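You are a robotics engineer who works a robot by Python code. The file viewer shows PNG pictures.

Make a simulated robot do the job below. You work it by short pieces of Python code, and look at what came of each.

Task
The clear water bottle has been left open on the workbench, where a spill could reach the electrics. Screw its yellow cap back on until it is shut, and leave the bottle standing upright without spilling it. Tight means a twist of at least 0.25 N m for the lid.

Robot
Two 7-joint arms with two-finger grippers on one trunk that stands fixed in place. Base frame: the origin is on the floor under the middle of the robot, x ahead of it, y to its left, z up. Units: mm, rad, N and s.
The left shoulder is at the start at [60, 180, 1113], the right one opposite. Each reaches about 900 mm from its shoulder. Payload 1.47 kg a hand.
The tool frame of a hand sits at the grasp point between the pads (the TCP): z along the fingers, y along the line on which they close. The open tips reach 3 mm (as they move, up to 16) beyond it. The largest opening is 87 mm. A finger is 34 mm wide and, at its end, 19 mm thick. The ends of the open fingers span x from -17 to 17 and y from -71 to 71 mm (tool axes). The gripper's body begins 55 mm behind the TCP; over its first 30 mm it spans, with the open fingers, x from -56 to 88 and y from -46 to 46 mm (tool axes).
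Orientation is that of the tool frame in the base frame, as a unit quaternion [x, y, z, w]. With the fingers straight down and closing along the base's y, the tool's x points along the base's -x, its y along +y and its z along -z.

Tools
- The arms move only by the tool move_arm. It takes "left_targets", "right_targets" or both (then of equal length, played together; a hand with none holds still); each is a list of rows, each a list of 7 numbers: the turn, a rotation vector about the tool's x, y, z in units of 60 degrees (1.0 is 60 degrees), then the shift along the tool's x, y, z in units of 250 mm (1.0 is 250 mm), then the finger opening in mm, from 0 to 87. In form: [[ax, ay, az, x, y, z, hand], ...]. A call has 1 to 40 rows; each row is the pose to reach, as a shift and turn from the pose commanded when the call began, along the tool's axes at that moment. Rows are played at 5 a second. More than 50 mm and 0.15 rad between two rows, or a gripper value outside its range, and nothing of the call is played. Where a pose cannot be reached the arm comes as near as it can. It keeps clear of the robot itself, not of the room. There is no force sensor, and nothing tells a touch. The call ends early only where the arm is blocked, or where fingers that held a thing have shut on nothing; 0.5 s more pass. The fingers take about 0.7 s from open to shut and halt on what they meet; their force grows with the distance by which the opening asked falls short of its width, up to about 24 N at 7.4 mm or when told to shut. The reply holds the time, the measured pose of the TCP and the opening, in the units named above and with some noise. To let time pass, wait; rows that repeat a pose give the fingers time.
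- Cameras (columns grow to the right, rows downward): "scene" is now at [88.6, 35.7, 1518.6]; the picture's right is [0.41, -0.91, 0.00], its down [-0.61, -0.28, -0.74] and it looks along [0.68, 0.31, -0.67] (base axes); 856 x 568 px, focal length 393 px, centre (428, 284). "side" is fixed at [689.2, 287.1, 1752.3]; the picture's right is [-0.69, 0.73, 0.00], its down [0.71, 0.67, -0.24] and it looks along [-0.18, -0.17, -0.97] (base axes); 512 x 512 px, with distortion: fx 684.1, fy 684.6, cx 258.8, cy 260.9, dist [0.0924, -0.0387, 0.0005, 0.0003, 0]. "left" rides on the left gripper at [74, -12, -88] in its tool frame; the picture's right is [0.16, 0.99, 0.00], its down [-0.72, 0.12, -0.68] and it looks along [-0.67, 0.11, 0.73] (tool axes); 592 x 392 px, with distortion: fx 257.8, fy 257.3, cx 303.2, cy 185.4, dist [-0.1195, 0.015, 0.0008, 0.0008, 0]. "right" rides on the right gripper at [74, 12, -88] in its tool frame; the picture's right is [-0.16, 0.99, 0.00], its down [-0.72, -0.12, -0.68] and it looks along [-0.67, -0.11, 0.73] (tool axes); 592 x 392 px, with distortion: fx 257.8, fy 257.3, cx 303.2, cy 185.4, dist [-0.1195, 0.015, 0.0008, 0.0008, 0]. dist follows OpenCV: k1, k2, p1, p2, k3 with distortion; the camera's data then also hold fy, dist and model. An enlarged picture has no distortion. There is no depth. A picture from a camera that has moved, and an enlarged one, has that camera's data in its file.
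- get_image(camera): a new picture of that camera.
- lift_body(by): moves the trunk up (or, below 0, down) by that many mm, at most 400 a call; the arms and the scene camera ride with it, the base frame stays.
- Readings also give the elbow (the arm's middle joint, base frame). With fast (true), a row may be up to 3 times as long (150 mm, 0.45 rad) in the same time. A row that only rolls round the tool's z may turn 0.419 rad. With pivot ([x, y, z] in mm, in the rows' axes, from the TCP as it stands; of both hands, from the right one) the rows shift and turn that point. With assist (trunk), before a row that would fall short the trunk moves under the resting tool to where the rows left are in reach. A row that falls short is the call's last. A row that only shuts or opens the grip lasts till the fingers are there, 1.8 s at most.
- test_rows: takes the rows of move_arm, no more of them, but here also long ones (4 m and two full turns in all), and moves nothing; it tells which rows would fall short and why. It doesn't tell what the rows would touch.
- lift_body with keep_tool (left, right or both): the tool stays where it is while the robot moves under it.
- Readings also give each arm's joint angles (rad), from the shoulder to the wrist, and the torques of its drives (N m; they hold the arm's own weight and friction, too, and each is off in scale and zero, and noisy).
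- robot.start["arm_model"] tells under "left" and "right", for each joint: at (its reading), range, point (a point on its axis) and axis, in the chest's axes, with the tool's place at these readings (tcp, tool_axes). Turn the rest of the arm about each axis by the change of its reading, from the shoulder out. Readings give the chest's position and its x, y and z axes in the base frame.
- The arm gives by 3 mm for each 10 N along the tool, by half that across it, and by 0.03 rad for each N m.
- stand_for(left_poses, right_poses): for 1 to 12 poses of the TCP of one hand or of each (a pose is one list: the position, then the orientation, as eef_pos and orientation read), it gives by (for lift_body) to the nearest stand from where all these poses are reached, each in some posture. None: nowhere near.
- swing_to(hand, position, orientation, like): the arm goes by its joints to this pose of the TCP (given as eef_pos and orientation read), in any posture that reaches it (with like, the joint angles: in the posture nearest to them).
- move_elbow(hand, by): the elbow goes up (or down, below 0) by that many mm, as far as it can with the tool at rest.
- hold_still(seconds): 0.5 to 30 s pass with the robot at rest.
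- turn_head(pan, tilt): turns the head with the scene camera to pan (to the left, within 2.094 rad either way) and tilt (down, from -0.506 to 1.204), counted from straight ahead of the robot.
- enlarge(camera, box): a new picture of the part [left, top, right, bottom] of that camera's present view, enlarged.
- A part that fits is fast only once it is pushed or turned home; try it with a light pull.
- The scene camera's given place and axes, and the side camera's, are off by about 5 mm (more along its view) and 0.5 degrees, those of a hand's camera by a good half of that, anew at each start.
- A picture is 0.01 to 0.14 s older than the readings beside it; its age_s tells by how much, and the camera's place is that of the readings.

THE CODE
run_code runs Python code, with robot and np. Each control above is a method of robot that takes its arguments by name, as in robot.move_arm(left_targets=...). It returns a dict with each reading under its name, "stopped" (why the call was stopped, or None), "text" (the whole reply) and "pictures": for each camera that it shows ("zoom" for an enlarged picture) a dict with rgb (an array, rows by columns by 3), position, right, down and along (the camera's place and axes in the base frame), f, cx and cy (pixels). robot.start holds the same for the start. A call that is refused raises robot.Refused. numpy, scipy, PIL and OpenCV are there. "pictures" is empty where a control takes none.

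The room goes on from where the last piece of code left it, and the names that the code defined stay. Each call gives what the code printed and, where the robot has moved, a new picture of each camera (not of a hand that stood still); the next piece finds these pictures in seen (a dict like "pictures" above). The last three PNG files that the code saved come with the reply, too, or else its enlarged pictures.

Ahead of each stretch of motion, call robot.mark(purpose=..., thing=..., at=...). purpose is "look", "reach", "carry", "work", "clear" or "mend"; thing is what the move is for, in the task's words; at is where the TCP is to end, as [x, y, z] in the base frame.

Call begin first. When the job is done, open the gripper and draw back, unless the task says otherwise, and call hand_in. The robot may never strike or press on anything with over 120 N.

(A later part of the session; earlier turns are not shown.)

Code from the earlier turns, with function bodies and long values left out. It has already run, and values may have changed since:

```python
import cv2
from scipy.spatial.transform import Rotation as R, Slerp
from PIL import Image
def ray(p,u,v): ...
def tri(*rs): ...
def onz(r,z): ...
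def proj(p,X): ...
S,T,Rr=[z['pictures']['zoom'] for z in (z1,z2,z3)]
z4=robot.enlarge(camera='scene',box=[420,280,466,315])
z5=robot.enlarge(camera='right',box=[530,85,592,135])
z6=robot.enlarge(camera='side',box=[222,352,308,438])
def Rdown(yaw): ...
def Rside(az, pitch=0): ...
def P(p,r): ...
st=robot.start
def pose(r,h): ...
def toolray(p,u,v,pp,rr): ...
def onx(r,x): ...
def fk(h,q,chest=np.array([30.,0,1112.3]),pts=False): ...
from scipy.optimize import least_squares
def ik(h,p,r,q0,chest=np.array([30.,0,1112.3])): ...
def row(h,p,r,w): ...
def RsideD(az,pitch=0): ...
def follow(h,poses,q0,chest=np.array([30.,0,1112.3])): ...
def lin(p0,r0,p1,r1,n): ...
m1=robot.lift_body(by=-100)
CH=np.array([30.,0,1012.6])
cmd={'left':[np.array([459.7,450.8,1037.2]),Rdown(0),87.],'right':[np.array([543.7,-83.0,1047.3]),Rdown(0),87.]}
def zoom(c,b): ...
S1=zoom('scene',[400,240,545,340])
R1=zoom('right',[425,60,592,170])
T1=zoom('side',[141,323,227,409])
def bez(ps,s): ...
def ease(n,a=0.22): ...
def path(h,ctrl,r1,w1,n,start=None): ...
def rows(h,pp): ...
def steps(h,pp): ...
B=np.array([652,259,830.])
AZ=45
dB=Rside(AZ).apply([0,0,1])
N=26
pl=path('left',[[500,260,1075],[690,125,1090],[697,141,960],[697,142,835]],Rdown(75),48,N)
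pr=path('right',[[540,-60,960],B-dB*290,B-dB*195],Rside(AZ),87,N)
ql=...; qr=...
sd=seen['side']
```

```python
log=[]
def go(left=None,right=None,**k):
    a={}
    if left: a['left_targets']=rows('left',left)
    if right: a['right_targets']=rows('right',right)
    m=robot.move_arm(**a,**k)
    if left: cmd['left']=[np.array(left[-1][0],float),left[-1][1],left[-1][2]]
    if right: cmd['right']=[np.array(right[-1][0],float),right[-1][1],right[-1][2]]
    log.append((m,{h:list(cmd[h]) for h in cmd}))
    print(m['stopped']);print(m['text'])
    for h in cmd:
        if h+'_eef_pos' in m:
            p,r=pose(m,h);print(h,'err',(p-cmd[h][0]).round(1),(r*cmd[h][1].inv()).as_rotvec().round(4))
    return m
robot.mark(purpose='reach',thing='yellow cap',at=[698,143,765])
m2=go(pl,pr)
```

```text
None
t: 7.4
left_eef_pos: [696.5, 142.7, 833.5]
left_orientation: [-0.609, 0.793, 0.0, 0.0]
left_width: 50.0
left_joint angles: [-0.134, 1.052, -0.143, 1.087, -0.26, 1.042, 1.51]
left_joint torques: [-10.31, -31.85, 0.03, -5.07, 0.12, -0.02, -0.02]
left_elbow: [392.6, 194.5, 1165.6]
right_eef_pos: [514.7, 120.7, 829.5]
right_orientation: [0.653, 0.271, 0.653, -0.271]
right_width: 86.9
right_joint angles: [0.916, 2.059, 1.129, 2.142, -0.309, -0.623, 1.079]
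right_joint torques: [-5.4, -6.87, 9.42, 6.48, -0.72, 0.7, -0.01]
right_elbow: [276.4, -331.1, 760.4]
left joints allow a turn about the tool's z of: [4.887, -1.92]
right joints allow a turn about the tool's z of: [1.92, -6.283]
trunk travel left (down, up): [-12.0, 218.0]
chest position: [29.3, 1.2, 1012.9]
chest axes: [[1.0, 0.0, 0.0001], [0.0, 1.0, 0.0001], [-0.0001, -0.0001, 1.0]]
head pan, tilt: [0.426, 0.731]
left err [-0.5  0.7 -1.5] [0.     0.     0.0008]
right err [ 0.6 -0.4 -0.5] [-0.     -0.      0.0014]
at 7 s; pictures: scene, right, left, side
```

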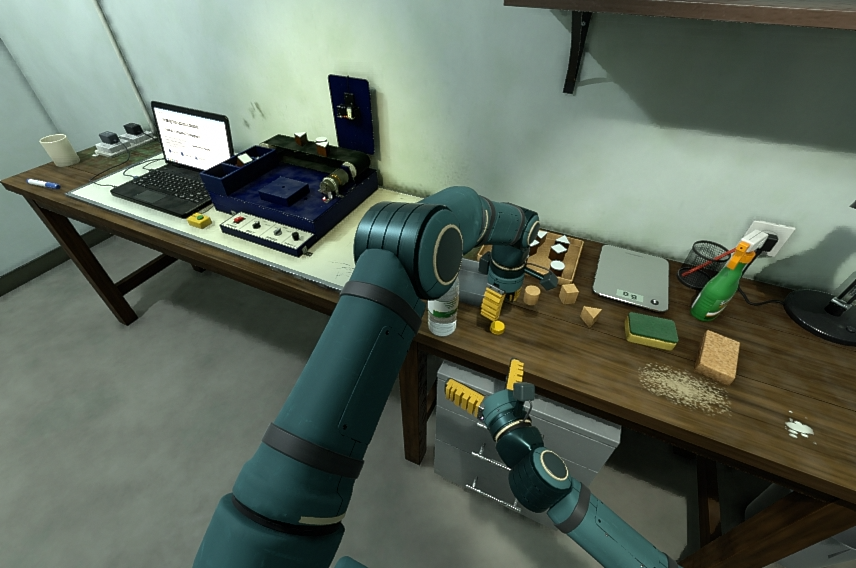

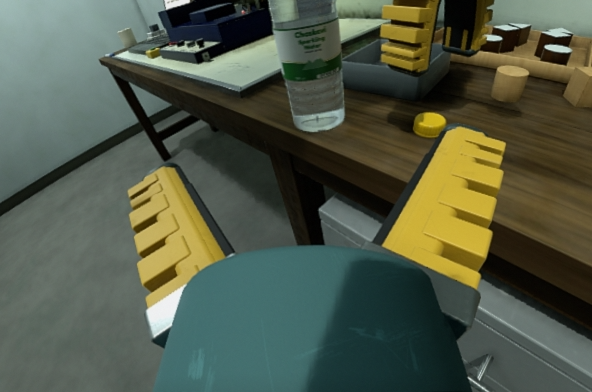

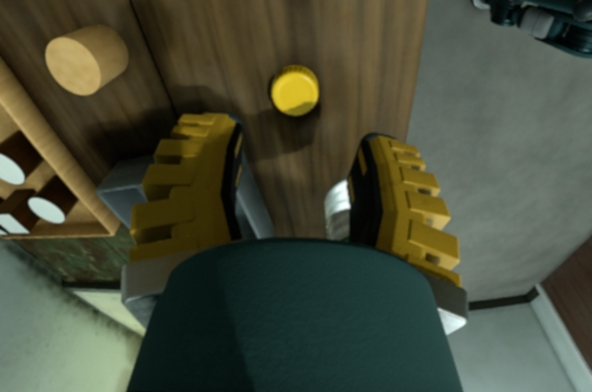

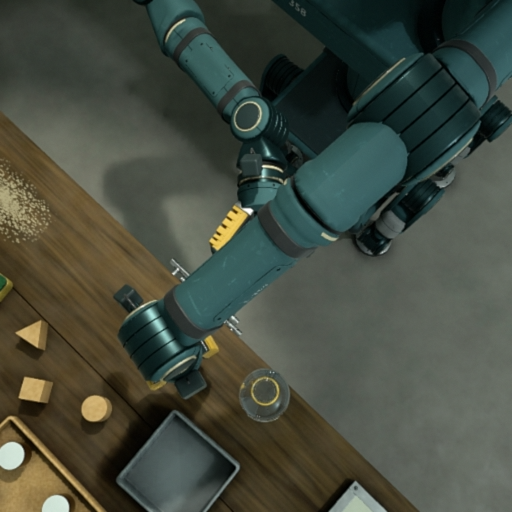

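```python
V2=dict(seen)
L2=zoom('left',[170,45,440,255]); R2=zoom('right',[340,0,550,145]); S2=zoom('scene',[455,265,565,340])
```

```text
at 7 s; pictures: 057_zoom.png, 058_zoom.png, 059_zoom.png
```

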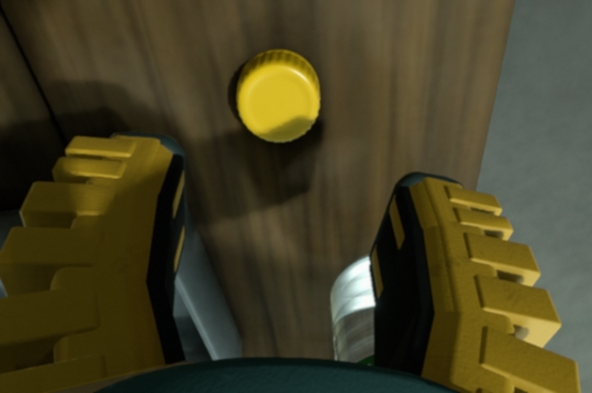

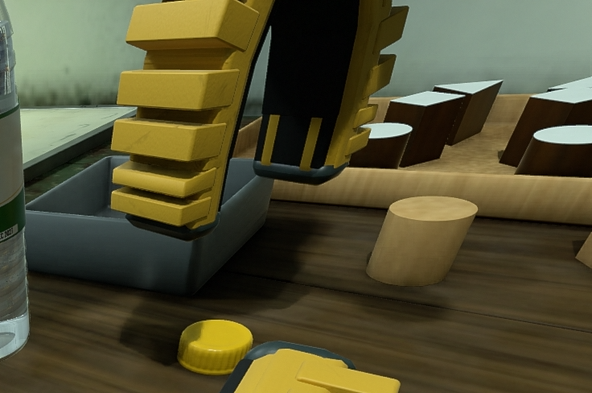

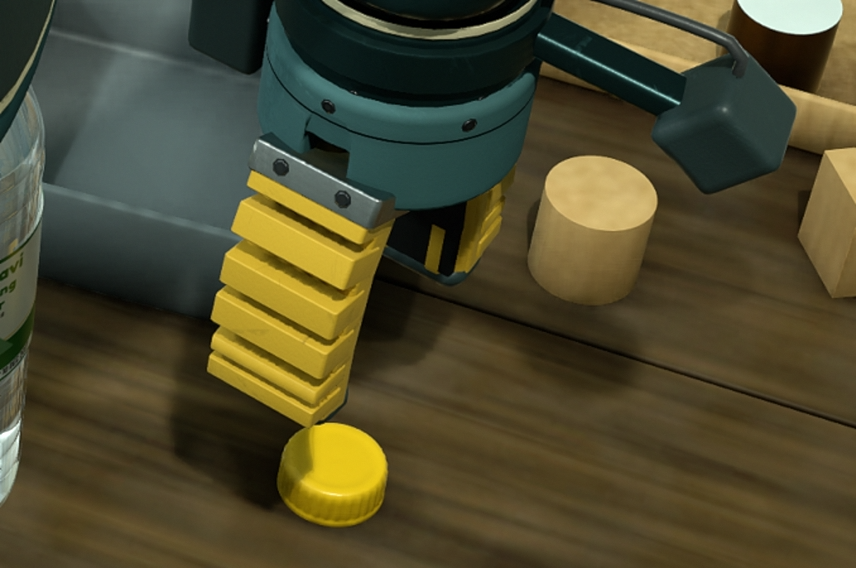

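```python
pL,rL=pose(m2,'left');pR,rR=pose(m2,'right')
for uv in [(167,362),(148,277),(152,230),(160,190),(174,155),(170,142),(420,372),(435,313),(429,270),(420,225),(409,187),(410,175)]:
    print(uv,onx(toolray(L2,*uv,pL,rL),17).round(1))
for uv in [(186,360),(173,290),(185,235),(185,160),(371,255),(395,185)]:
    print('in',uv,onx(toolray(L2,*uv,pL,rL),14).round(1),onx(toolray(L2,*uv,pL,rL),-14).round(1))
R2b=zoom('right',[370,0,505,90]);L2b=zoom('left',[0,0,200,240]);T2=zoom('side',[0,365,150,512])
```

```text
(167, 362) [ 17.  -21.8 -50.8]
(148, 277) [ 17.  -28.2 -34.6]
(152, 230) [ 17.  -30.2 -22.4]
(160, 190) [ 17.  -31.5  -9.4]
(174, 155) [ 17.  -31.4   5.1]
(170, 142) [ 17.  -33.5  10.7]
(420, 372) [ 17.   16.2 -48.3]
(435, 313) [ 17.   21.8 -35.5]
(429, 270) [ 17.   23.3 -24.2]
(420, 225) [17.  24.6 -9.5]
(409, 187) [17.  25.1  5.7]
(410, 175) [17.  26.6 11.6]
in (186, 360) [ 14.  -19.6 -48.1] [-14.  -22.9 -28.9]
in (173, 290) [ 14.  -24.2 -34.1] [-14.  -29.7  -8.2]
in (185, 235) [ 14.  -24.7 -19.1] [-14.  -30.5  13.9]
in (185, 160) [ 14.  -29.5   8.6] [-14.  -37.6  54.8]
in (371, 255) [ 14.   13.2 -18.2] [-14.   25.6  15.2]
in (395, 185) [14.  23.4 10.8] [-14.   40.7  58.1]
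at 7 s; pictures: 060_zoom.png, 061_zoom.png, 062_zoom.png
```

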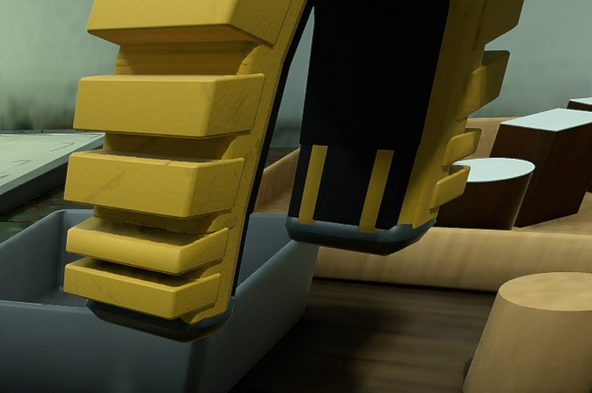

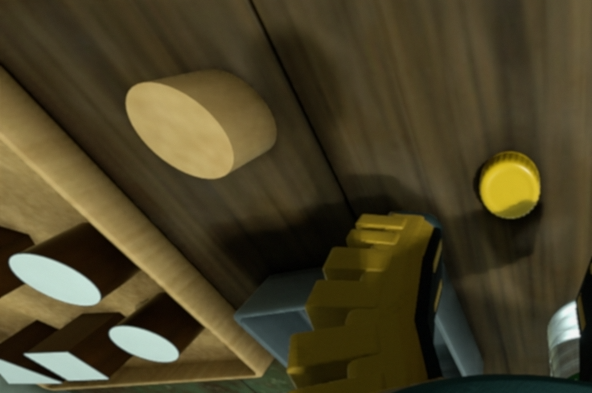

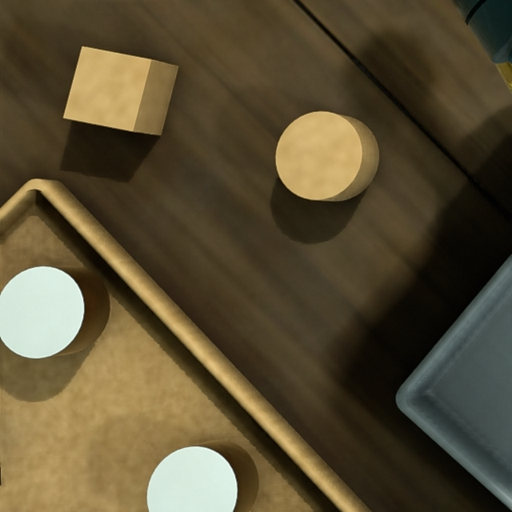

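```python
views={'S':(S,'scene','s0'),'T':(T,'side','t'),'Rr':(Rr,'right','r0'),'S1':(S1,'scene','s1'),'R1':(R1,'right','r1'),'T1':(T1,'side','t'),
 'L2':(L2,'left','l2'),'R2':(R2,'right','r2'),'S2':(S2,'scene','s2'),'R2b':(R2b,'right','r2'),'L2b':(L2b,'left','l2'),'T2':(T2,'side','t'),
 'z4':(z4['pictures']['zoom'],'scene','s0'),'z5':(z5['pictures']['zoom'],'right','r0'),'z6':(z6['pictures']['zoom'],'side','t')}
for k in ('L2','L2b','R2','R2b','S1','S2'): print(k,views[k][0]['position'],views[k][0]['along'])
print(rL.inv().apply(L2['position']-pL),rR.inv().apply(R2['position']-pR))
for m in (st,m1):
  for h in ('left','right'):
    p,r=pose(m,h)
    if h in m['pictures']: print(r.inv().apply(m['pictures'][h]['position']-p))
def blob(p,seed,kind='yellow',box=None):
    im=cv2.GaussianBlur(p['rgb'].astype(np.uint8),(0,0),0.8);hsv=cv2.cvtColor(im,cv2.COLOR_RGB2HSV).astype(int)
    if kind=='yellow': m=(hsv[...,0]>17)&(hsv[...,0]<35)&(hsv[...,1]>175)&(hsv[...,2]>55)
    elif kind=='white': m=(hsv[...,1]<60)&(hsv[...,2]>150)
    elif kind=='wood':
        v=hsv[seed[1]-3:seed[1]+4,seed[0]-3:seed[0]+4,2].mean(); m=hsv[...,2]>v*0.85
    m=m.astype(np.uint8)
    if box is not None:
        mm=np.zeros_like(m);mm[box[1]:box[3],box[0]:box[2]]=1;m*=mm
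    m=cv2.morphologyEx(m,cv2.MORPH_OPEN,np.ones((3,3),np.uint8))
    cs,_=cv2.findContours(m,cv2.RETR_EXTERNAL,cv2.CHAIN_APPROX_NONE)
    c=max(cs,key=lambda c:cv2.pointPolygonTest(c,(float(seed[0]),float(seed[1])),True))
    c=c[:,0].astype(float);d=c-c.mean(0);c+=0.5*d/np.linalg.norm(d,axis=1)[:,None]
    return c[np.linspace(0,len(c)-1,25).astype(int)[:-1]]
obs=[]  # view, shape, points, sigma px
for v,s in [('S',(603,440)),('T',(86,180)),('Rr',(55,252)),('S1',(570,500)),('R1',(78,225)),('T1',(256,256)),('L2',(278,95))]:
    obs.append((v,'cap',blob(views[v][0],s),1.0))
c=blob(R2,(213,345),box=(170,312,256,380));obs.append(('R2','cap',c[~((c[:,0]>230)&(c[:,1]>345))],1.0))
for v,s in [('S',(730,42)),('S1',(709,82)),('T2',(40,312)),('L2b',(55,279))]: obs.append((v,'pegA',blob(views[v][0],s,'white'),1.0))
for v,s in [('S1',(598,54)),('L2b',(143,343))]: obs.append((v,'pegB',blob(views[v][0],s,'white'),1.0))
c=blob(T2,(192,490),'white');obs.append(('T2','pegB',c[c[:,1]<508],1.0))
c=blob(R2,(570,136),'white');obs.append(('R2','pegA',c[c[:,0]<588],1.0))
c=blob(R2b,(495,170),'white');obs.append(('R2b','pegB',c[c[:,0]>474],1.0))
for v,s in [('S',(782,239)),('S1',(769,286)),('S2',(600,199)),('R2',(432,209)),('T2',(318,156)),('L2b',(180,130))]: obs.append((v,'cyl',blob(views[v][0],s,'wood'),1.0))
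obs.append(('z4','mouth',np.array([(337,172),(350,140),(390,114),(437,107),(485,116),(522,143),(535,177),(520,213),(480,238),(435,244),(390,236),(352,210)],float),2.5))
obs.append(('z5','mouth',np.array([(471,200),(462,232),(430,265),(390,289),(345,303),(310,300),(301,283),(311,253),(345,216),(390,189),(430,180),(458,183)],float),2.5))
obs.append(('z6','ring',np.array([(172,234),(339,234),(255.5,150.5),(255.5,317),(196.5,175),(314.5,175),(196.5,293),(314.5,293)],float),1.0))
obs.append(('z4','ring',np.array([(314,240),(553,245),(434,337),(335,297),(530,302),(380,328),(490,329),(330,197),(540,205)],float),2.0))
TH=np.linspace(0,2*np.pi,72,endpoint=False);CS=np.stack([np.cos(TH),np.sin(TH),0*TH],1)
def circ(x,y,z,r): return np.array([x,y,z])+r*CS
shapes={'cap':np.array([698,143,759,15.5,13.,1.5]),'pegA':np.array([893,122,790,16.]),'pegB':np.array([893,200,790,16.]),'cyl':np.array([822,97,780,20.]),
 'neck':np.array([652,259,960,13.,16.,11.,4.])}
def cappts(x,y,z,r,h,e):
    return np.vstack([circ(x,y,z-h,r),circ(x,y,z-e,r),circ(x,y,z-e*.293,r-e*.293),circ(x,y,z,r-e)])
def shape_pts(name,sh):
    if name=='cap': return cappts(*sh['cap'])
    if name=='mouth': n=sh['neck'];return circ(*n[:4])
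    if name=='ring': n=sh['neck'];return np.vstack([circ(n[0],n[1],n[2]-n[5],n[4]),circ(n[0],n[1],n[2]-n[5]-n[6],n[4])])
    return circ(*sh[name])
def adj(p,off,dp=np.zeros(3)):
    A=np.stack([p['right'],p['down'],p['along']],1);A2=A@R.from_rotvec(off[3:]).as_matrix()
    q=dict(p);q['position']=np.array(p['position'])+A@off[:3]+dp;q['right'],q['down'],q['along']=A2.T;return q
DIR=np.stack([np.cos(np.linspace(0,2*np.pi,120,endpoint=False)),np.sin(np.linspace(0,2*np.pi,120,endpoint=False))])
def hulld(uv,pts): return (pts@DIR-(uv@DIR).max(0)).max(1)
cams=['scene','side','left','right'];offs={c:np.zeros(6) for c in cams};dps={}
sig={'scene':np.r_[4,4,6,[.007]*3],'side':np.r_[4,4,6,[.007]*3],'left':np.r_[2.5,2.5,3,[.004]*3],'right':np.r_[2.5,2.5,3,[.004]*3]}
# finger symmetry (tool frame)
sym=[('left',L2,pose(m2,'left'),[((148,277),(435,313)),((174,155),(409,187))])]
def solve(extra=None):
    ids=sorted({v[2] for v in views.values()}-{'t'});names=list(shapes)
    x0=np.concatenate([offs[c]/sig[c] for c in cams]+[dps.get(i,np.zeros(3)) for i in ids]+[shapes[n] for n in names])
    def unpack(x):
        o={c:x[6*i:6*i+6]*sig[c] for i,c in enumerate(cams)};k=24;d={'t':np.zeros(3)}
        for i in ids: d[i]=x[k:k+3];k+=3
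        s={}
        for n in names: s[n]=x[k:k+len(shapes[n])];k+=len(shapes[n])
        return o,d,s
    def f(x,rep=False):
        o,d,s=unpack(x);res=[x[:24],x[24:24+3*len(ids)]/0.5,[(s['cap'][5]-1.8)/0.5]]
        av={k:adj(p,o[c],d[i]) for k,(p,c,i) in views.items()}
        for v,n,pts,sg in obs:
            e=hulld(proj(av[v],shape_pts(n,s)),pts);res.append(e/sg*0.6)
            if rep: print(v,n,round(e.mean(),1),round(e.std(),1),end=' | ')
        for c,p,(pp,rr),prs in sym:
            q=adj(p,o[c])
            for a,b in prs:
                A=onx(toolray(q,*a,pp,rr),17);Bb=onx(toolray(q,*b,pp,rr),17);res.append([(A[1]+Bb[1])/1.0,(A[2]-Bb[2])/1.5])
        if extra: res.append(extra(o,d,s,av))
        return np.concatenate(res)
    r=least_squares(f,x0,loss='soft_l1',f_scale=2,max_nfev=60);f(r.x,True);print()
    o,d,s=unpack(r.x);offs.update(o);dps.update(d);shapes.update(s)
    so,sd_,ss=unpack(np.sqrt(np.diag(np.linalg.pinv(r.jac.T@r.jac))))
    for c in cams: print(c,o[c][:3].round(1),o[c][3:].round(4),so[c][:3].round(1))
    for n in names: print(n,s[n].round(2),ss[n].round(2))
    print({k:v.round(1) for k,v in d.items()})
solve()
```

```text
L2 [690.1  69.3 921.7] [ 0.0678  0.6766 -0.7331]
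L2b [690.1  69.3 921.7] [ 0.0678  0.6766 -0.7331]
R2 [458.4  49.3 903.7] [ 0.4426  0.5953 -0.6706]
R2b [458.4  49.3 903.7] [ 0.4426  0.5953 -0.6706]
S1 [  88.3   35.7 1418.6] [ 0.6776  0.3077 -0.668 ]
S2 [  88.5   35.6 1418.3] [ 0.6775  0.3077 -0.6681]
[ 72.56573955 -12.75670191 -88.2       ] [ 74.2         10.55492928 -90.31192318]
[ 72.92505397 -11.9        -87.54602505]
[ 73.3989068   10.35340109 -88.95340109]
S cap 0.8 0.9 | T cap -1.0 3.1 | Rr cap 0.6 0.7 | S1 cap 0.5 0.8 | R1 cap -0.1 1.2 | T1 cap 0.2 0.7 | L2 cap -1.0 1.1 | R2 cap -0.6 0.8 | S pegA -1.4 19.4 | S1 pegA -3.1 20.2 | T2 pegA 4.2 30.4 | L2b pegA -7.3 14.5 | S1 pegB -7.8 17.8 | L2b pegB -5.2 12.3 | T2 pegB -2.7 14.9 | R2 pegA -2.9 8.3 | R2b pegB 0.7 10.1 | S cyl -0.0 0.7 | S1 cyl 0.2 1.2 | S2 cyl -0.1 0.7 | R2 cyl -0.2 0.5 | T2 cyl -0.6 1.9 | L2b cyl 0.7 0.7 | z4 mouth 1.5 1.5 | z5 mouth -1.4 2.4 | z6 ring 0.2 0.6 | z4 ring -0.5 1.5 | 
scene [-5.   8.6 -5.6] [ 0.0164  0.0045 -0.0024] [3.1 2.9 3.9]
side [ -3.7   0.  -11.5] [ 0.0009 -0.0039 -0.0082] [2.8 3.2 5.2]
left [6.6 2.  2.8] [-0.0009 -0.0375 -0.0051] [0.7 0.9 1.5]
right [-2.1  0.9  0.2] [ 0.0012 -0.0039  0.0014] [1.4 1.2 1.9]
cap [703.1  141.   759.25  15.92  14.18   1.86] [0.89 0.71 1.19 0.11 0.49 0.48]
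pegA [916.29 108.26 796.06  52.36] [2.28 0.97 1.22 0.62]
pegB [964.36 178.85 786.06  38.38] [2.17 1.03 1.1  0.57]
cyl [830.05  94.79 779.5   17.77] [1.24 0.66 1.01 0.12]
neck [656.12 258.06 959.82  13.1   16.22  12.14   2.16] [1.01 1.12 1.22 0.18 0.16 0.78 0.88]
{'t': array([0., 0., 0.]), 'l2': array([0.1, 0.1, 0. ]), 'r0': array([-0.8, -0.1, -0.9]), 'r1': array([1.2, 0.1, 0.6]), 'r2': array([-0.2, -0.1,  0.1]), 's0': array([-0.1, -0.6,  0. ]), 's1': array([ 0.1, -0.1,  0. ]), 's2': array([-0.2,  0.8, -0.1])}
at 7 s; pictures: none, as the robot has not moved
```

```python
obs=[(v,'pegA' if (v,n)==('T2','pegB') else n,p,s) for v,n,p,s in obs if (v,n) not in [('T2','pegA'),('T','cap')]]
offs={c:np.zeros(6) for c in cams};dps={}
shapes.update(pegA=np.array([920,150,790,17.]),pegB=np.array([920,200,790,17.]))
solve()
for m,V in ((st,st['pictures']),(m2,V2)):
  for h in ('left','right'):
    a,b=fk(h,m[h+'_joint angles'],np.array([30,0,1112.3 if m is st else 1012.3]));print(h,a.round(1),m[h+'_eef_pos'],(V[h]['position']-b.apply([73.6,-11.7 if h=='left' else 11.7,-88])).round(1))
```

```text
S cap 0.5 0.7 | Rr cap 1.0 1.2 | S1 cap 0.1 0.9 | R1 cap 0.3 1.2 | T1 cap -0.5 1.2 | L2 cap -0.4 1.2 | R2 cap 0.1 3.1 | S pegA -1.0 0.9 | S1 pegA -1.1 1.1 | L2b pegA -0.9 2.0 | S1 pegB -0.1 0.5 | L2b pegB -0.3 0.6 | T2 pegA -0.0 1.3 | R2 pegA 14.7 12.0 | R2b pegB 0.6 4.5 | S cyl -0.2 0.9 | S1 cyl -0.1 1.1 | S2 cyl -0.5 0.7 | R2 cyl 17.3 19.0 | T2 cyl -0.3 1.8 | L2b cyl -1.1 1.2 | z4 mouth 2.8 1.2 | z5 mouth -3.9 3.1 | z6 ring 0.2 0.7 | z4 ring -0.6 1.8 | 
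scene [-113.8  -24.9   25.5] [-0.0035  0.1538  0.1012] [9.9 4.3 7. ]
side [ 33.8 -42.7  14.9] [-0.0561 -0.0169  0.1848] [ 5.7 10.   7.2]
left [18.5 -4.6 -7.4] [ 0.0031 -0.1331  0.1371] [1.1 1.3 2.5]
right [ 40.   24.3 -35.6] [ 0.0321 -0.1339 -0.0281] [3.8 2.1 4.8]
cap [697.34 126.67 760.46  15.83  14.89   2.07] [1.2  1.5  1.92 0.13 0.56 0.5 ]
pegA [945.95  93.14 784.35  18.64] [2.23 2.6  1.34 0.21]
pegB [950.77 146.67 786.55  17.89] [2.67 2.72 1.33 0.24]
cyl [809.74  59.85 784.39  17.65] [1.67 1.26 1.57 0.16]
neck [656.67 251.9  973.08  12.35  15.64  11.62   2.05] [3.27 2.8  3.62 0.21 0.18 0.85 0.95]
{'t': array([0., 0., 0.]), 'l2': array([ 0.4, -0.7,  0. ]), 'r0': array([1.3, 8.3, 0.3]), 'r1': array([-0.6, -0.6, -0.6]), 'r2': array([-0.6, -0.1,  0.2]), 's0': array([-0. ,  1.2,  0.1]), 's1': array([ 0.1, -0.7, -0.2]), 's2': array([ 0. , -0. ,  0.1])}
left [ 459.8  450.  1137.3] [459.4, 450.9, 1136.9] [ 459.9  450.5 1136.3]
right [ 543.9  -82.6 1146.3] [543.5, -83.0, 1147.5] [ 543.9  -84.1 1148.6]
left [697.2 142.2 835.1] [696.5, 142.7, 833.5] [697.7 143.3 833.6]
right [513.5 121.1 828.7] [514.7, 120.7, 829.5] [512.3 119.8 830. ]
at 7 s; pictures: none, as the robot has not moved
```

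```python
for v,n,p,s in obs:
    if n.startswith('peg'): print(v,n,onz(ray(views[v][0],*p.mean(0)),785).round(),p.min(0).round(),p.max(0).round())
print(onz(ray(T2,40,312),785).round())
```

```text
S pegA [939. 151. 785.] [697.  19.] [765.  64.]
S1 pegA [939. 150. 785.] [671.  60.] [747. 106.]
L2b pegA [946. 151. 785.] [ 10. 254.] [ 99. 305.]
S1 pegB [939. 203. 785.] [562.  32.] [636.  77.]
L2b pegB [945. 203. 785.] [110. 326.] [177. 361.]
T2 pegA [937. 151. 785.] [147. 446.] [236. 505.]
R2 pegA [949.  63. 785.] [535. 126.] [585. 143.]
R2b pegB [955. 145. 785.] [476. 158.] [533. 180.]
[937.  65. 785.]
at 7 s; pictures: none, as the robot has not moved
```

```python
obs=[(v,{('R2','pegA'):'pegC',('R2b','pegB'):'pegA'}.get((v,n),n),p,s) for v,n,p,s in obs]
c=blob(T2,(40,312),'white');obs.append(('T2','pegC',c[c[:,0]>3],1.0))
offs={c:np.zeros(6) for c in cams};dps={}
shapes={'cap':np.array([698,143,759,15.5,13.,1.5]),'pegA':np.array([940,150,785,18.]),'pegB':np.array([940,203,785,18.]),'pegC':np.array([940,65,785,18.]),'cyl':np.array([822,97,780,18.]),'neck':np.array([652,259,960,13.,16.,11.,4.])}
solve()
def AV(k): p,c,i=views[k];return adj(p,offs[c],dps[i])
q=adj(L2,offs['left'])
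for uv in [(167,362),(148,277),(152,230),(160,190),(174,155),(170,142),(420,372),(435,313),(429,270),(420,225),(409,187),(410,175)]:
    print(uv,onx(toolray(q,*uv,pL,rL),17).round(1))
def ony(r,y):
    o,d=r; return o+d*(y-o[1])/d[1]
for uv in [(288,215),(287,236),(378,254),(388,232),(305,223),(368,232),(320,146),(384,150)]:
    print('far pad',uv,[ony(toolray(AV('R2b'),*uv,pL,rL),y).round(1) for y in (-25,-27)])
```

```text
S cap 0.7 0.5 | Rr cap 0.6 0.8 | S1 cap 0.3 0.7 | R1 cap -0.1 1.2 | T1 cap -0.2 0.6 | L2 cap -0.4 1.1 | R2 cap -0.6 0.9 | S pegA 0.1 0.3 | S1 pegA -0.0 0.3 | L2b pegA 0.1 0.3 | S1 pegB 0.1 0.3 | L2b pegB -0.1 0.3 | T2 pegA -0.1 0.3 | R2 pegC -0.1 0.3 | R2b pegA 0.1 0.3 | S cyl 0.1 0.4 | S1 cyl 0.2 0.4 | S2 cyl -0.1 0.4 | R2 cyl 0.0 0.4 | T2 cyl -0.1 0.3 | L2b cyl -0.0 0.4 | z4 mouth 1.0 0.8 | z5 mouth -0.8 1.7 | z6 ring 0.2 0.6 | z4 ring -0.5 1.3 | T2 pegC 0.0 0.3 | 
scene [ 1.1 -4.5 -0.6] [-0.0008 -0.0016 -0.0108] [2.3 2.  3.2]
side [-0.6 -1.2 -2.5] [ 0.0009 -0.006  -0.0023] [2.5 3.1 4. ]
left [ 3.2  2.5 -1.4] [-0.0033 -0.0019  0.0027] [0.4 0.9 1.2]
right [-2.8  0.3 -0.2] [ 0.001  -0.002   0.0001] [1.2 1.  1.7]
cap [699.93 139.79 761.76  15.86  13.86   1.98] [0.69 0.59 1.03 0.1  0.49 0.49]
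pegA [946.64 153.58 786.58  17.7 ] [1.37 0.73 0.89 0.14]
pegB [946.4  206.59 786.13  17.7 ] [1.95 0.96 1.28 0.2 ]
pegC [942.14  59.53 786.6   17.56] [1.37 0.75 0.95 0.17]
cyl [825.04  94.62 782.13  17.36] [0.96 0.56 0.9  0.1 ]
neck [653.77 256.5  961.45  12.93  16.03  12.13   1.89] [0.85 0.92 1.12 0.16 0.14 0.78 0.88]
{'t': array([0., 0., 0.]), 'l2': array([0.2, 0. , 0.1]), 'r0': array([-1.1, -0.2, -0.7]), 'r1': array([0.9, 0.2, 0.6]), 'r2': array([-0.1, -0. , -0.1]), 's0': array([ 0.1, -0. ,  0.1]), 's1': array([ 0. , -0.1, -0.1]), 's2': array([-0.1,  0.1, -0. ])}
(167, 362) [ 17.  -18.6 -54. ]
(148, 277) [ 17.  -24.9 -37.9]
(152, 230) [ 17.  -26.9 -25.9]
(160, 190) [ 17.  -28.2 -13. ]
(174, 155) [ 17.  -28.1   1.2]
(170, 142) [ 17.  -30.    6.8]
(420, 372) [ 17.   19.1 -51.7]
(435, 313) [ 17.   24.6 -39.1]
(429, 270) [ 17.   26.  -27.9]
(420, 225) [ 17.   27.3 -13.5]
(409, 187) [17.  27.8  1.5]
(410, 175) [17.  29.2  7.2]
far pad (288, 215) [array([-11.8, -25. ,   4.7]), array([-13.1, -27. ,   5.4])]
far pad (287, 236) [array([-10.8, -25. ,   9.7]), array([-12.1, -27. ,  10.4])]
far pad (378, 254) [array([ 15.2, -25. ,  10.6]), array([ 14. , -27. ,  11.3])]
far pad (388, 232) [array([ 16.1, -25. ,   5.5]), array([ 15. , -27. ,   6.1])]
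far pad (305, 223) [array([ -6.3, -25. ,   6. ]), array([ -7.7, -27. ,   6.7])]
far pad (368, 232) [array([ 11.2, -25. ,   6.1]), array([ 10. , -27. ,   6.7])]
far pad (320, 146) [array([ -6.9, -25. , -11.4]), array([ -8.2, -27. , -10.9])]
far pad (384, 150) [array([  9.8, -25. , -11.5]), array([  8.5, -27. , -11. ])]
at 7 s; pictures: none, as the robot has not moved
```

```python
robot.mark(purpose='reach',thing='yellow cap',at=[700,140,765])
m3=go(left=path('left',[[700.1,139.1,800],[700.1,139.1,766]],Rdown(75),40,7))
V3=m3['pictures']
L3=zoom('left',[170,75,440,255]); R3=zoom('right',[365,55,500,145]); S3=zoom('scene',[460,290,545,347])
```

```text
None
t: 9.2
left_eef_pos: [700.2, 139.5, 766.6]
left_orientation: [-0.611, 0.792, 0.002, -0.003]
left_width: 41.6
left_joint angles: [-0.105, 1.178, -0.152, 1.038, -0.255, 0.965, 1.506]
left_joint torques: [-11.05, -34.09, -0.09, -4.6, 0.06, -0.13, -0.06]
left_elbow: [407.7, 185.4, 1121.3]
right_eef_pos: [514.6, 120.8, 829.4]
right_orientation: [0.653, 0.272, 0.653, -0.271]
right_width: 86.9
right_joint angles: [0.916, 2.059, 1.129, 2.143, -0.307, -0.623, 1.077]
right_joint torques: [-5.55, -7.21, 9.31, 6.02, -0.82, 0.9, 0.02]
right_elbow: [276.4, -331.1, 760.4]
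left joints allow a turn about the tool's z of: [4.887, -1.92]
trunk travel left (down, up): [-12.0, 218.0]
chest position: [29.4, 1.4, 1012.9]
chest axes: [[1.0, 0.0, 0.0], [0.0, 1.0, -0.0001], [0.0, 0.0001, 1.0]]
head pan, tilt: [0.426, 0.731]
left err [0.1 0.4 0.6] [-0.0005  0.0072  0.0052]
right err [ 0.5 -0.3 -0.6] [-0.0013 -0.0005  0.0027]
at 9 s; pictures: scene, right, left, side, 064_zoom.png, 065_zoom.png, 066_zoom.png
```

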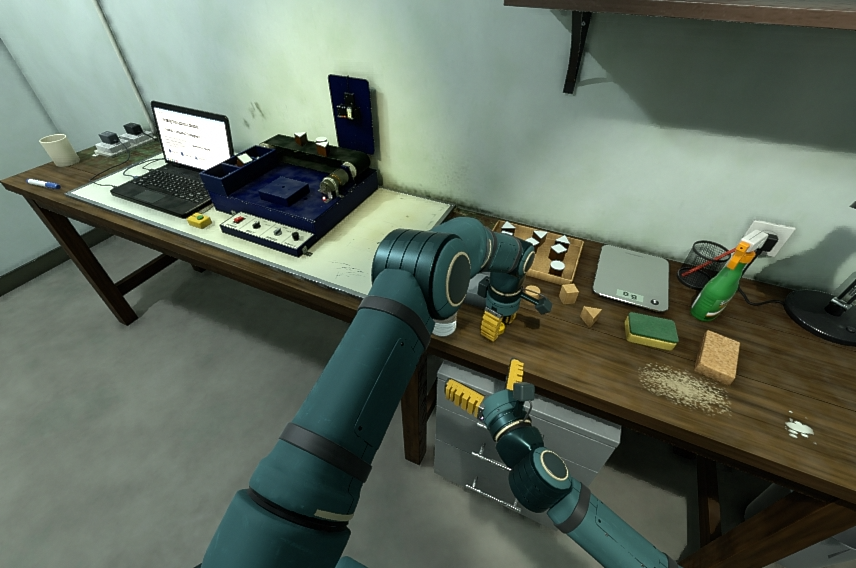

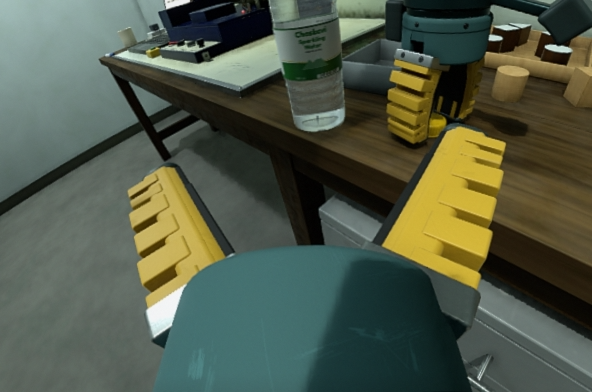

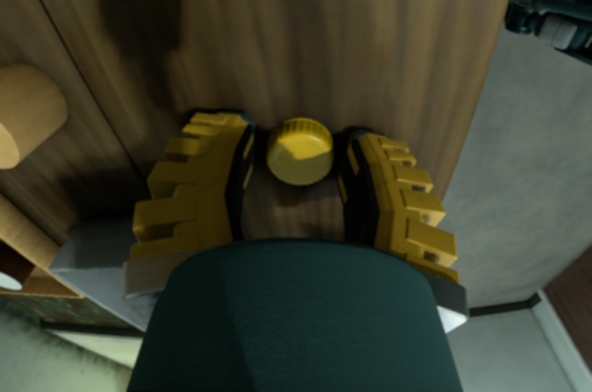

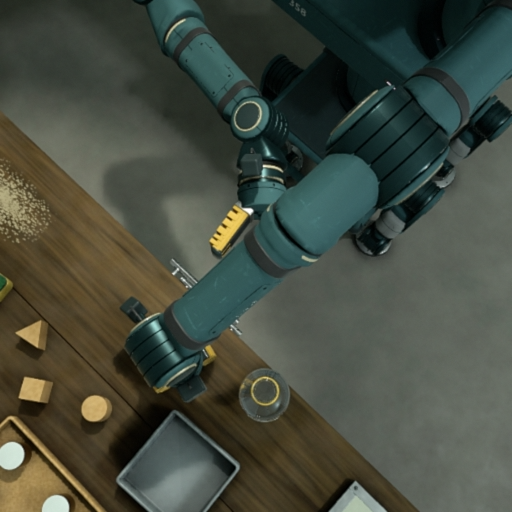

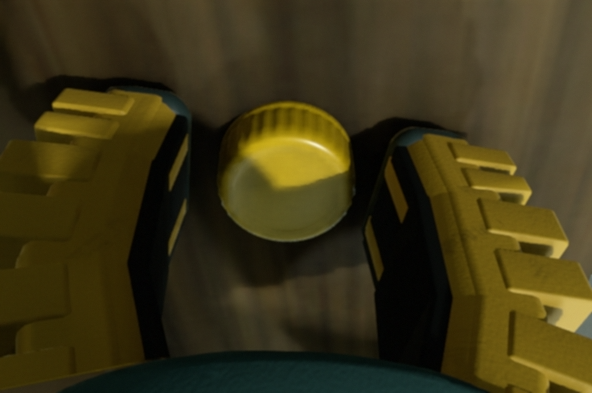

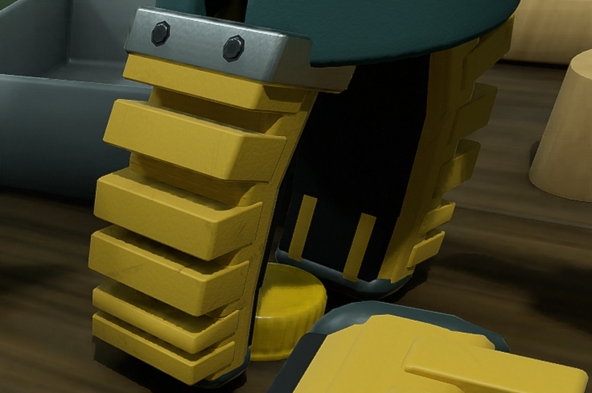

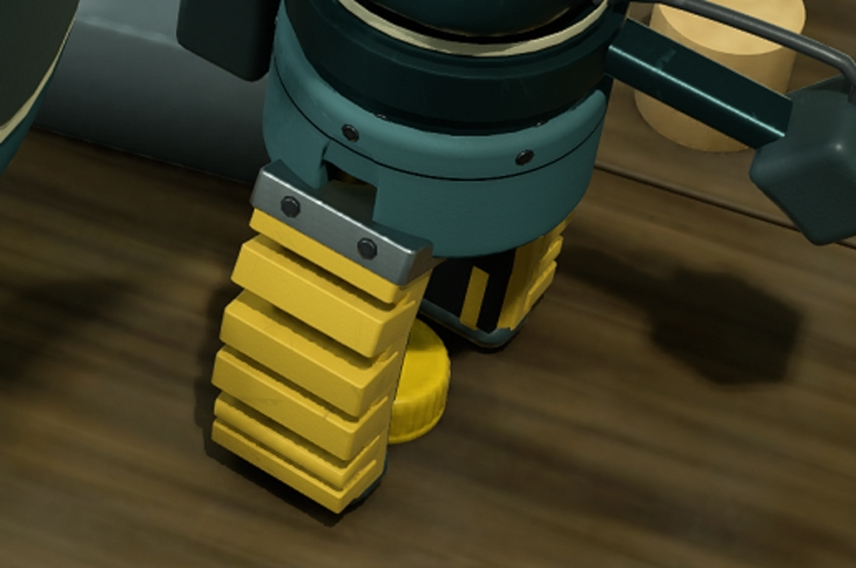

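```python
def refine(p,uv_shape,n=48,w=5,chan='yb'):
    # edge points of a convex outline, searched along its normals
    hull=cv2.convexHull(uv_shape.astype(np.float32))[:,0].astype(float);hull=np.vstack([hull,hull[:1]])
    s=np.r_[0,np.cumsum(np.linalg.norm(np.diff(hull,axis=0),axis=1))];t=np.linspace(0,s[-1],n,endpoint=False)
    c=np.stack([np.interp(t,s,hull[:,0]),np.interp(t,s,hull[:,1])],1)
    tg=np.roll(c,-1,0)-np.roll(c,1,0);nr=np.stack([tg[:,1],-tg[:,0]],1);nr/=np.linalg.norm(nr,axis=1)[:,None]
    nr*=np.sign(((c-c.mean(0))*nr).sum(1))[:,None]
    im=p['rgb'].astype(np.float32);g=cv2.GaussianBlur((im[...,0]+im[...,1])/2-im[...,2]*(0.7 if chan=='yb' else 0),(0,0),1.0)
    from scipy.ndimage import map_coordinates
    k=np.arange(-w,w+.01,.25);out=[]
    for a,b in zip(c,nr):
        q=a+k[:,None]*b;v=map_coordinates(g,[q[:,1],q[:,0]],order=3,mode='nearest');out.append(q[np.argmin(np.gradient(v))])
    return np.array(out)
def draw(p,name,curves=(),pts=(),sc=2):
    im=cv2.resize(p['rgb'].astype(np.uint8),None,fx=sc,fy=sc,interpolation=cv2.INTER_CUBIC)
    for uv,col in curves: cv2.polylines(im,[np.round(((uv+.5)*sc-.5)*16).astype(np.int32)],True,col,1,cv2.LINE_AA,4)
    for u in pts: cv2.circle(im,tuple(int(round(v)) for v in (u+.5)*sc-.5),2,(255,0,0),-1)
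    Image.fromarray(im).save(name)
views['L3']=(L3,'left','l3');views['R3']=(R3,'right','r3');dps['l3']=np.zeros(3);dps['r3']=np.zeros(3)
e=refine(L3,proj(AV('L3'),shape_pts('cap',shapes)),w=8);e=refine(L3,e,w=4)
obs.append(('L3','cap',e,1.2))
solve()
pL,rL=pose(m3,'left');c=shapes['cap']
print('cap top in tool',rL.inv().apply(c[:3]-pL), 'cam in tool',rL.inv().apply(L3['position']-pL),rL.inv().apply(AV('L3')['position']-pL))
for uv in [(276,248),(276,262),(378,300),(385,283),(295,257),(350,278),(310,196),(369,215)]:
    print('far pad',uv,[ony(toolray(AV('R3'),*uv,pL,rL),y).round(1) for y in (-20,-22)])
draw(L3,'a.png',[(proj(AV('L3'),circ(c[0],c[1],c[2],c[3]-c[5])),(0,255,255)),(proj(AV('L3'),circ(c[0],c[1],c[2]-c[4],c[3])),(255,0,255))],e)
```

```text
S cap 0.8 0.5 | Rr cap 0.6 0.8 | S1 cap 0.4 0.7 | R1 cap -0.0 1.2 | T1 cap -0.0 0.6 | L2 cap -0.1 1.1 | R2 cap -0.5 0.9 | S pegA 0.1 0.3 | S1 pegA -0.0 0.3 | L2b pegA 0.1 0.3 | S1 pegB 0.1 0.3 | L2b pegB -0.1 0.3 | T2 pegA -0.1 0.4 | R2 pegC -0.1 0.3 | R2b pegA 0.2 0.3 | S cyl 0.1 0.4 | S1 cyl 0.2 0.4 | S2 cyl -0.1 0.4 | R2 cyl 0.0 0.4 | T2 cyl -0.1 0.3 | L2b cyl -0.0 0.4 | z4 mouth 1.0 0.8 | z5 mouth -0.8 1.7 | z6 ring 0.2 0.6 | z4 ring -0.5 1.3 | T2 pegC 0.0 0.3 | L3 cap -0.5 1.6 | 
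scene [ 0.5 -4.  -1.7] [-0.0002 -0.0012 -0.0105] [2.3 2.  3.2]
side [-0.6 -1.2 -3.6] [ 0.0011 -0.0057 -0.0016] [2.5 3.1 4. ]
left [ 2.9  1.9 -3.2] [-0.0075  0.0006  0.0034] [0.4 0.9 1.1]
right [-3.2  0.6 -0.4] [ 0.0014 -0.0013 -0.0001] [1.2 1.  1.7]
cap [699.74 139.87 761.76  15.84  13.81   2.  ] [0.55 0.56 0.93 0.09 0.44 0.47]
pegA [946.69 153.54 786.8   17.72] [1.23 0.71 0.84 0.14]
pegB [945.92 206.47 786.8   17.7 ] [1.87 0.94 1.26 0.2 ]
pegC [942.1   59.39 786.84  17.58] [1.25 0.74 0.89 0.17]
cyl [824.98  94.53 782.26  17.39] [0.83 0.54 0.83 0.09]
neck [653.67 256.73 961.51  12.95  16.05  12.12   1.91] [0.78 0.88 1.09 0.16 0.14 0.78 0.88]
{'t': array([0., 0., 0.]), 'l2': array([ 0.2,  0.7, -0.3]), 'l3': array([ 0.1, -0.7,  0.4]), 'r0': array([-1.1, -0.2, -0.7]), 'r1': array([0.8, 0.2, 0.5]), 'r2': array([-0.2,  0. , -0.1]), 'r3': array([-0.,  0.,  0.]), 's0': array([ 0.1, -0. ,  0.2]), 's1': array([-0. , -0.1, -0.1]), 's2': array([-0.1,  0.1, -0. ])}
cap top in tool [-0.25435895  0.50951188  4.84558217] cam in tool [ 72.09285407 -11.86266693 -86.51697825] [ 73.93281837  -9.37734704 -90.60555348]
far pad (276, 248) [array([-12.6, -20. ,   5.5]), array([-14. , -22. ,   6.8])]
far pad (276, 262) [array([-11.7, -20. ,   9.5]), array([-13.1, -22. ,  10.8])]
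far pad (378, 300) [array([ 19.5, -20. ,   9.4]), array([ 18.4, -22. ,  10.7])]
far pad (385, 283) [array([ 20. , -20. ,   4.4]), array([ 18.9, -22. ,   5.5])]
far pad (295, 257) [array([ -6.3, -20. ,   6.1]), array([ -7.6, -22. ,   7.3])]
far pad (350, 278) [array([ 10.6, -20. ,   6.4]), array([  9.4, -22. ,   7.6])]
far pad (310, 196) [array([ -6. , -20. , -11.5]), array([ -7.3, -22. , -10.5])]
far pad (369, 215) [array([ 11.1, -20. , -11.4]), array([  9.9, -22. , -10.3])]
at 9 s; pictures: a.png
```

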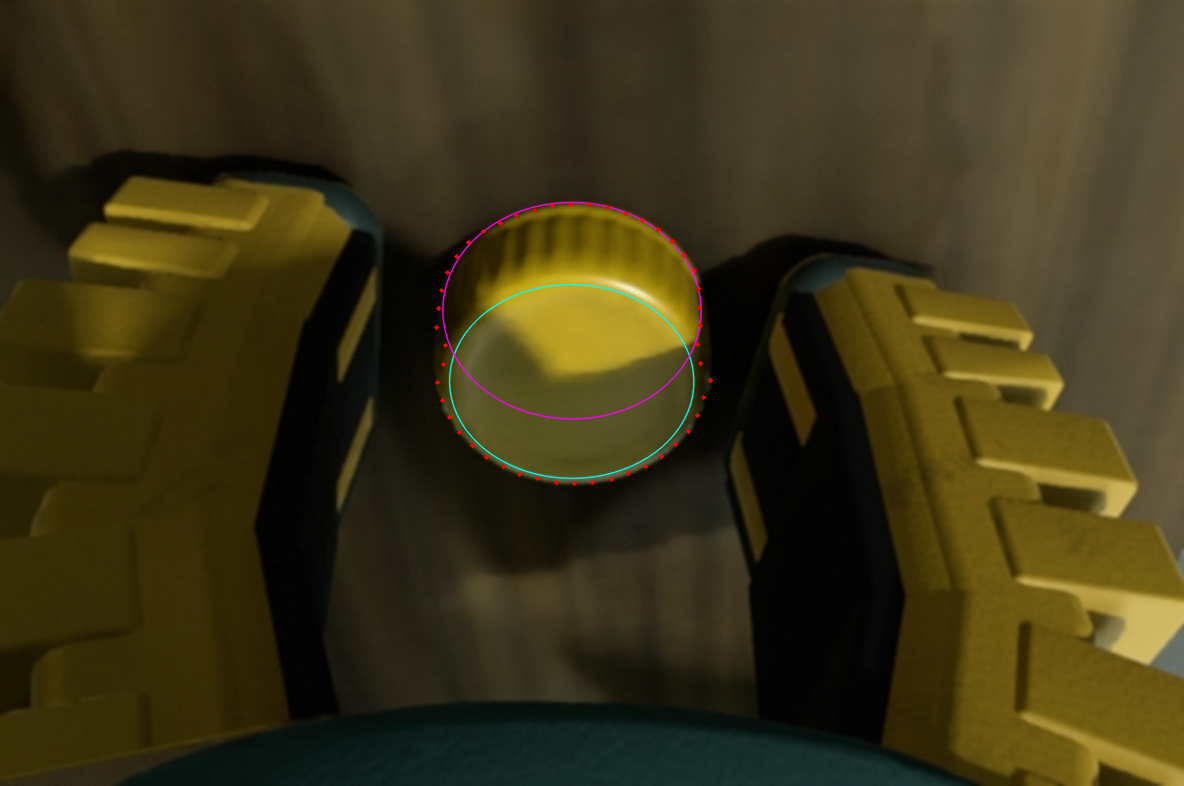

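```python
robot.mark(purpose='reach',thing='yellow cap',at=[700,140,762])
g0=cmd['left'][0];g1=np.array([700.0,139.3,762.2]);r=Rdown(75)
m4=go(left=[((g0+g1)/2,r,40),(g1,r,37),(g1,r,33),(g1,r,28),(g1,r,20)])
L4=zoom('left',[170,75,440,255]); R4=zoom('right',[365,65,500,155]); S4=zoom('scene',[460,290,545,347])
```

```text
None
t: 10.8
left_eef_pos: [700.1, 138.5, 765.1]
left_orientation: [-0.61, 0.792, 0.0, 0.001]
left_width: 26.9
left_joint angles: [-0.094, 1.176, -0.133, 1.047, -0.283, 0.956, 1.524]
left_joint torques: [-9.73, -28.78, -0.45, -3.45, 0.02, -0.31, 0.0]
left_elbow: [409.9, 189.8, 1119.7]
right_eef_pos: [514.2, 120.7, 829.7]
right_orientation: [0.653, 0.272, 0.653, -0.27]
right_width: 86.9
right_joint angles: [0.916, 2.059, 1.129, 2.142, -0.307, -0.623, 1.077]
right_joint torques: [-5.12, -7.05, 9.45, 5.9, -0.8, 0.8, -0.04]
right_elbow: [276.4, -331.1, 760.4]
left joints allow a turn about the tool's z of: [4.887, -1.92]
trunk travel left (down, up): [-12.0, 218.0]
chest position: [28.9, 1.2, 1013.0]
chest axes: [[1.0, 0.0, 0.0005], [0.0, 1.0, 0.0001], [-0.0005, -0.0001, 1.0]]
head pan, tilt: [0.426, 0.731]
left err [ 0.1 -0.8  2.9] [ 0.0012 -0.0016  0.0036]
right err [ 0.1 -0.4 -0.3] [-0.0026 -0.0011  0.0014]
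at 11 s; pictures: scene, right, left, side, 069_zoom.png, 070_zoom.png, 071_zoom.png
```

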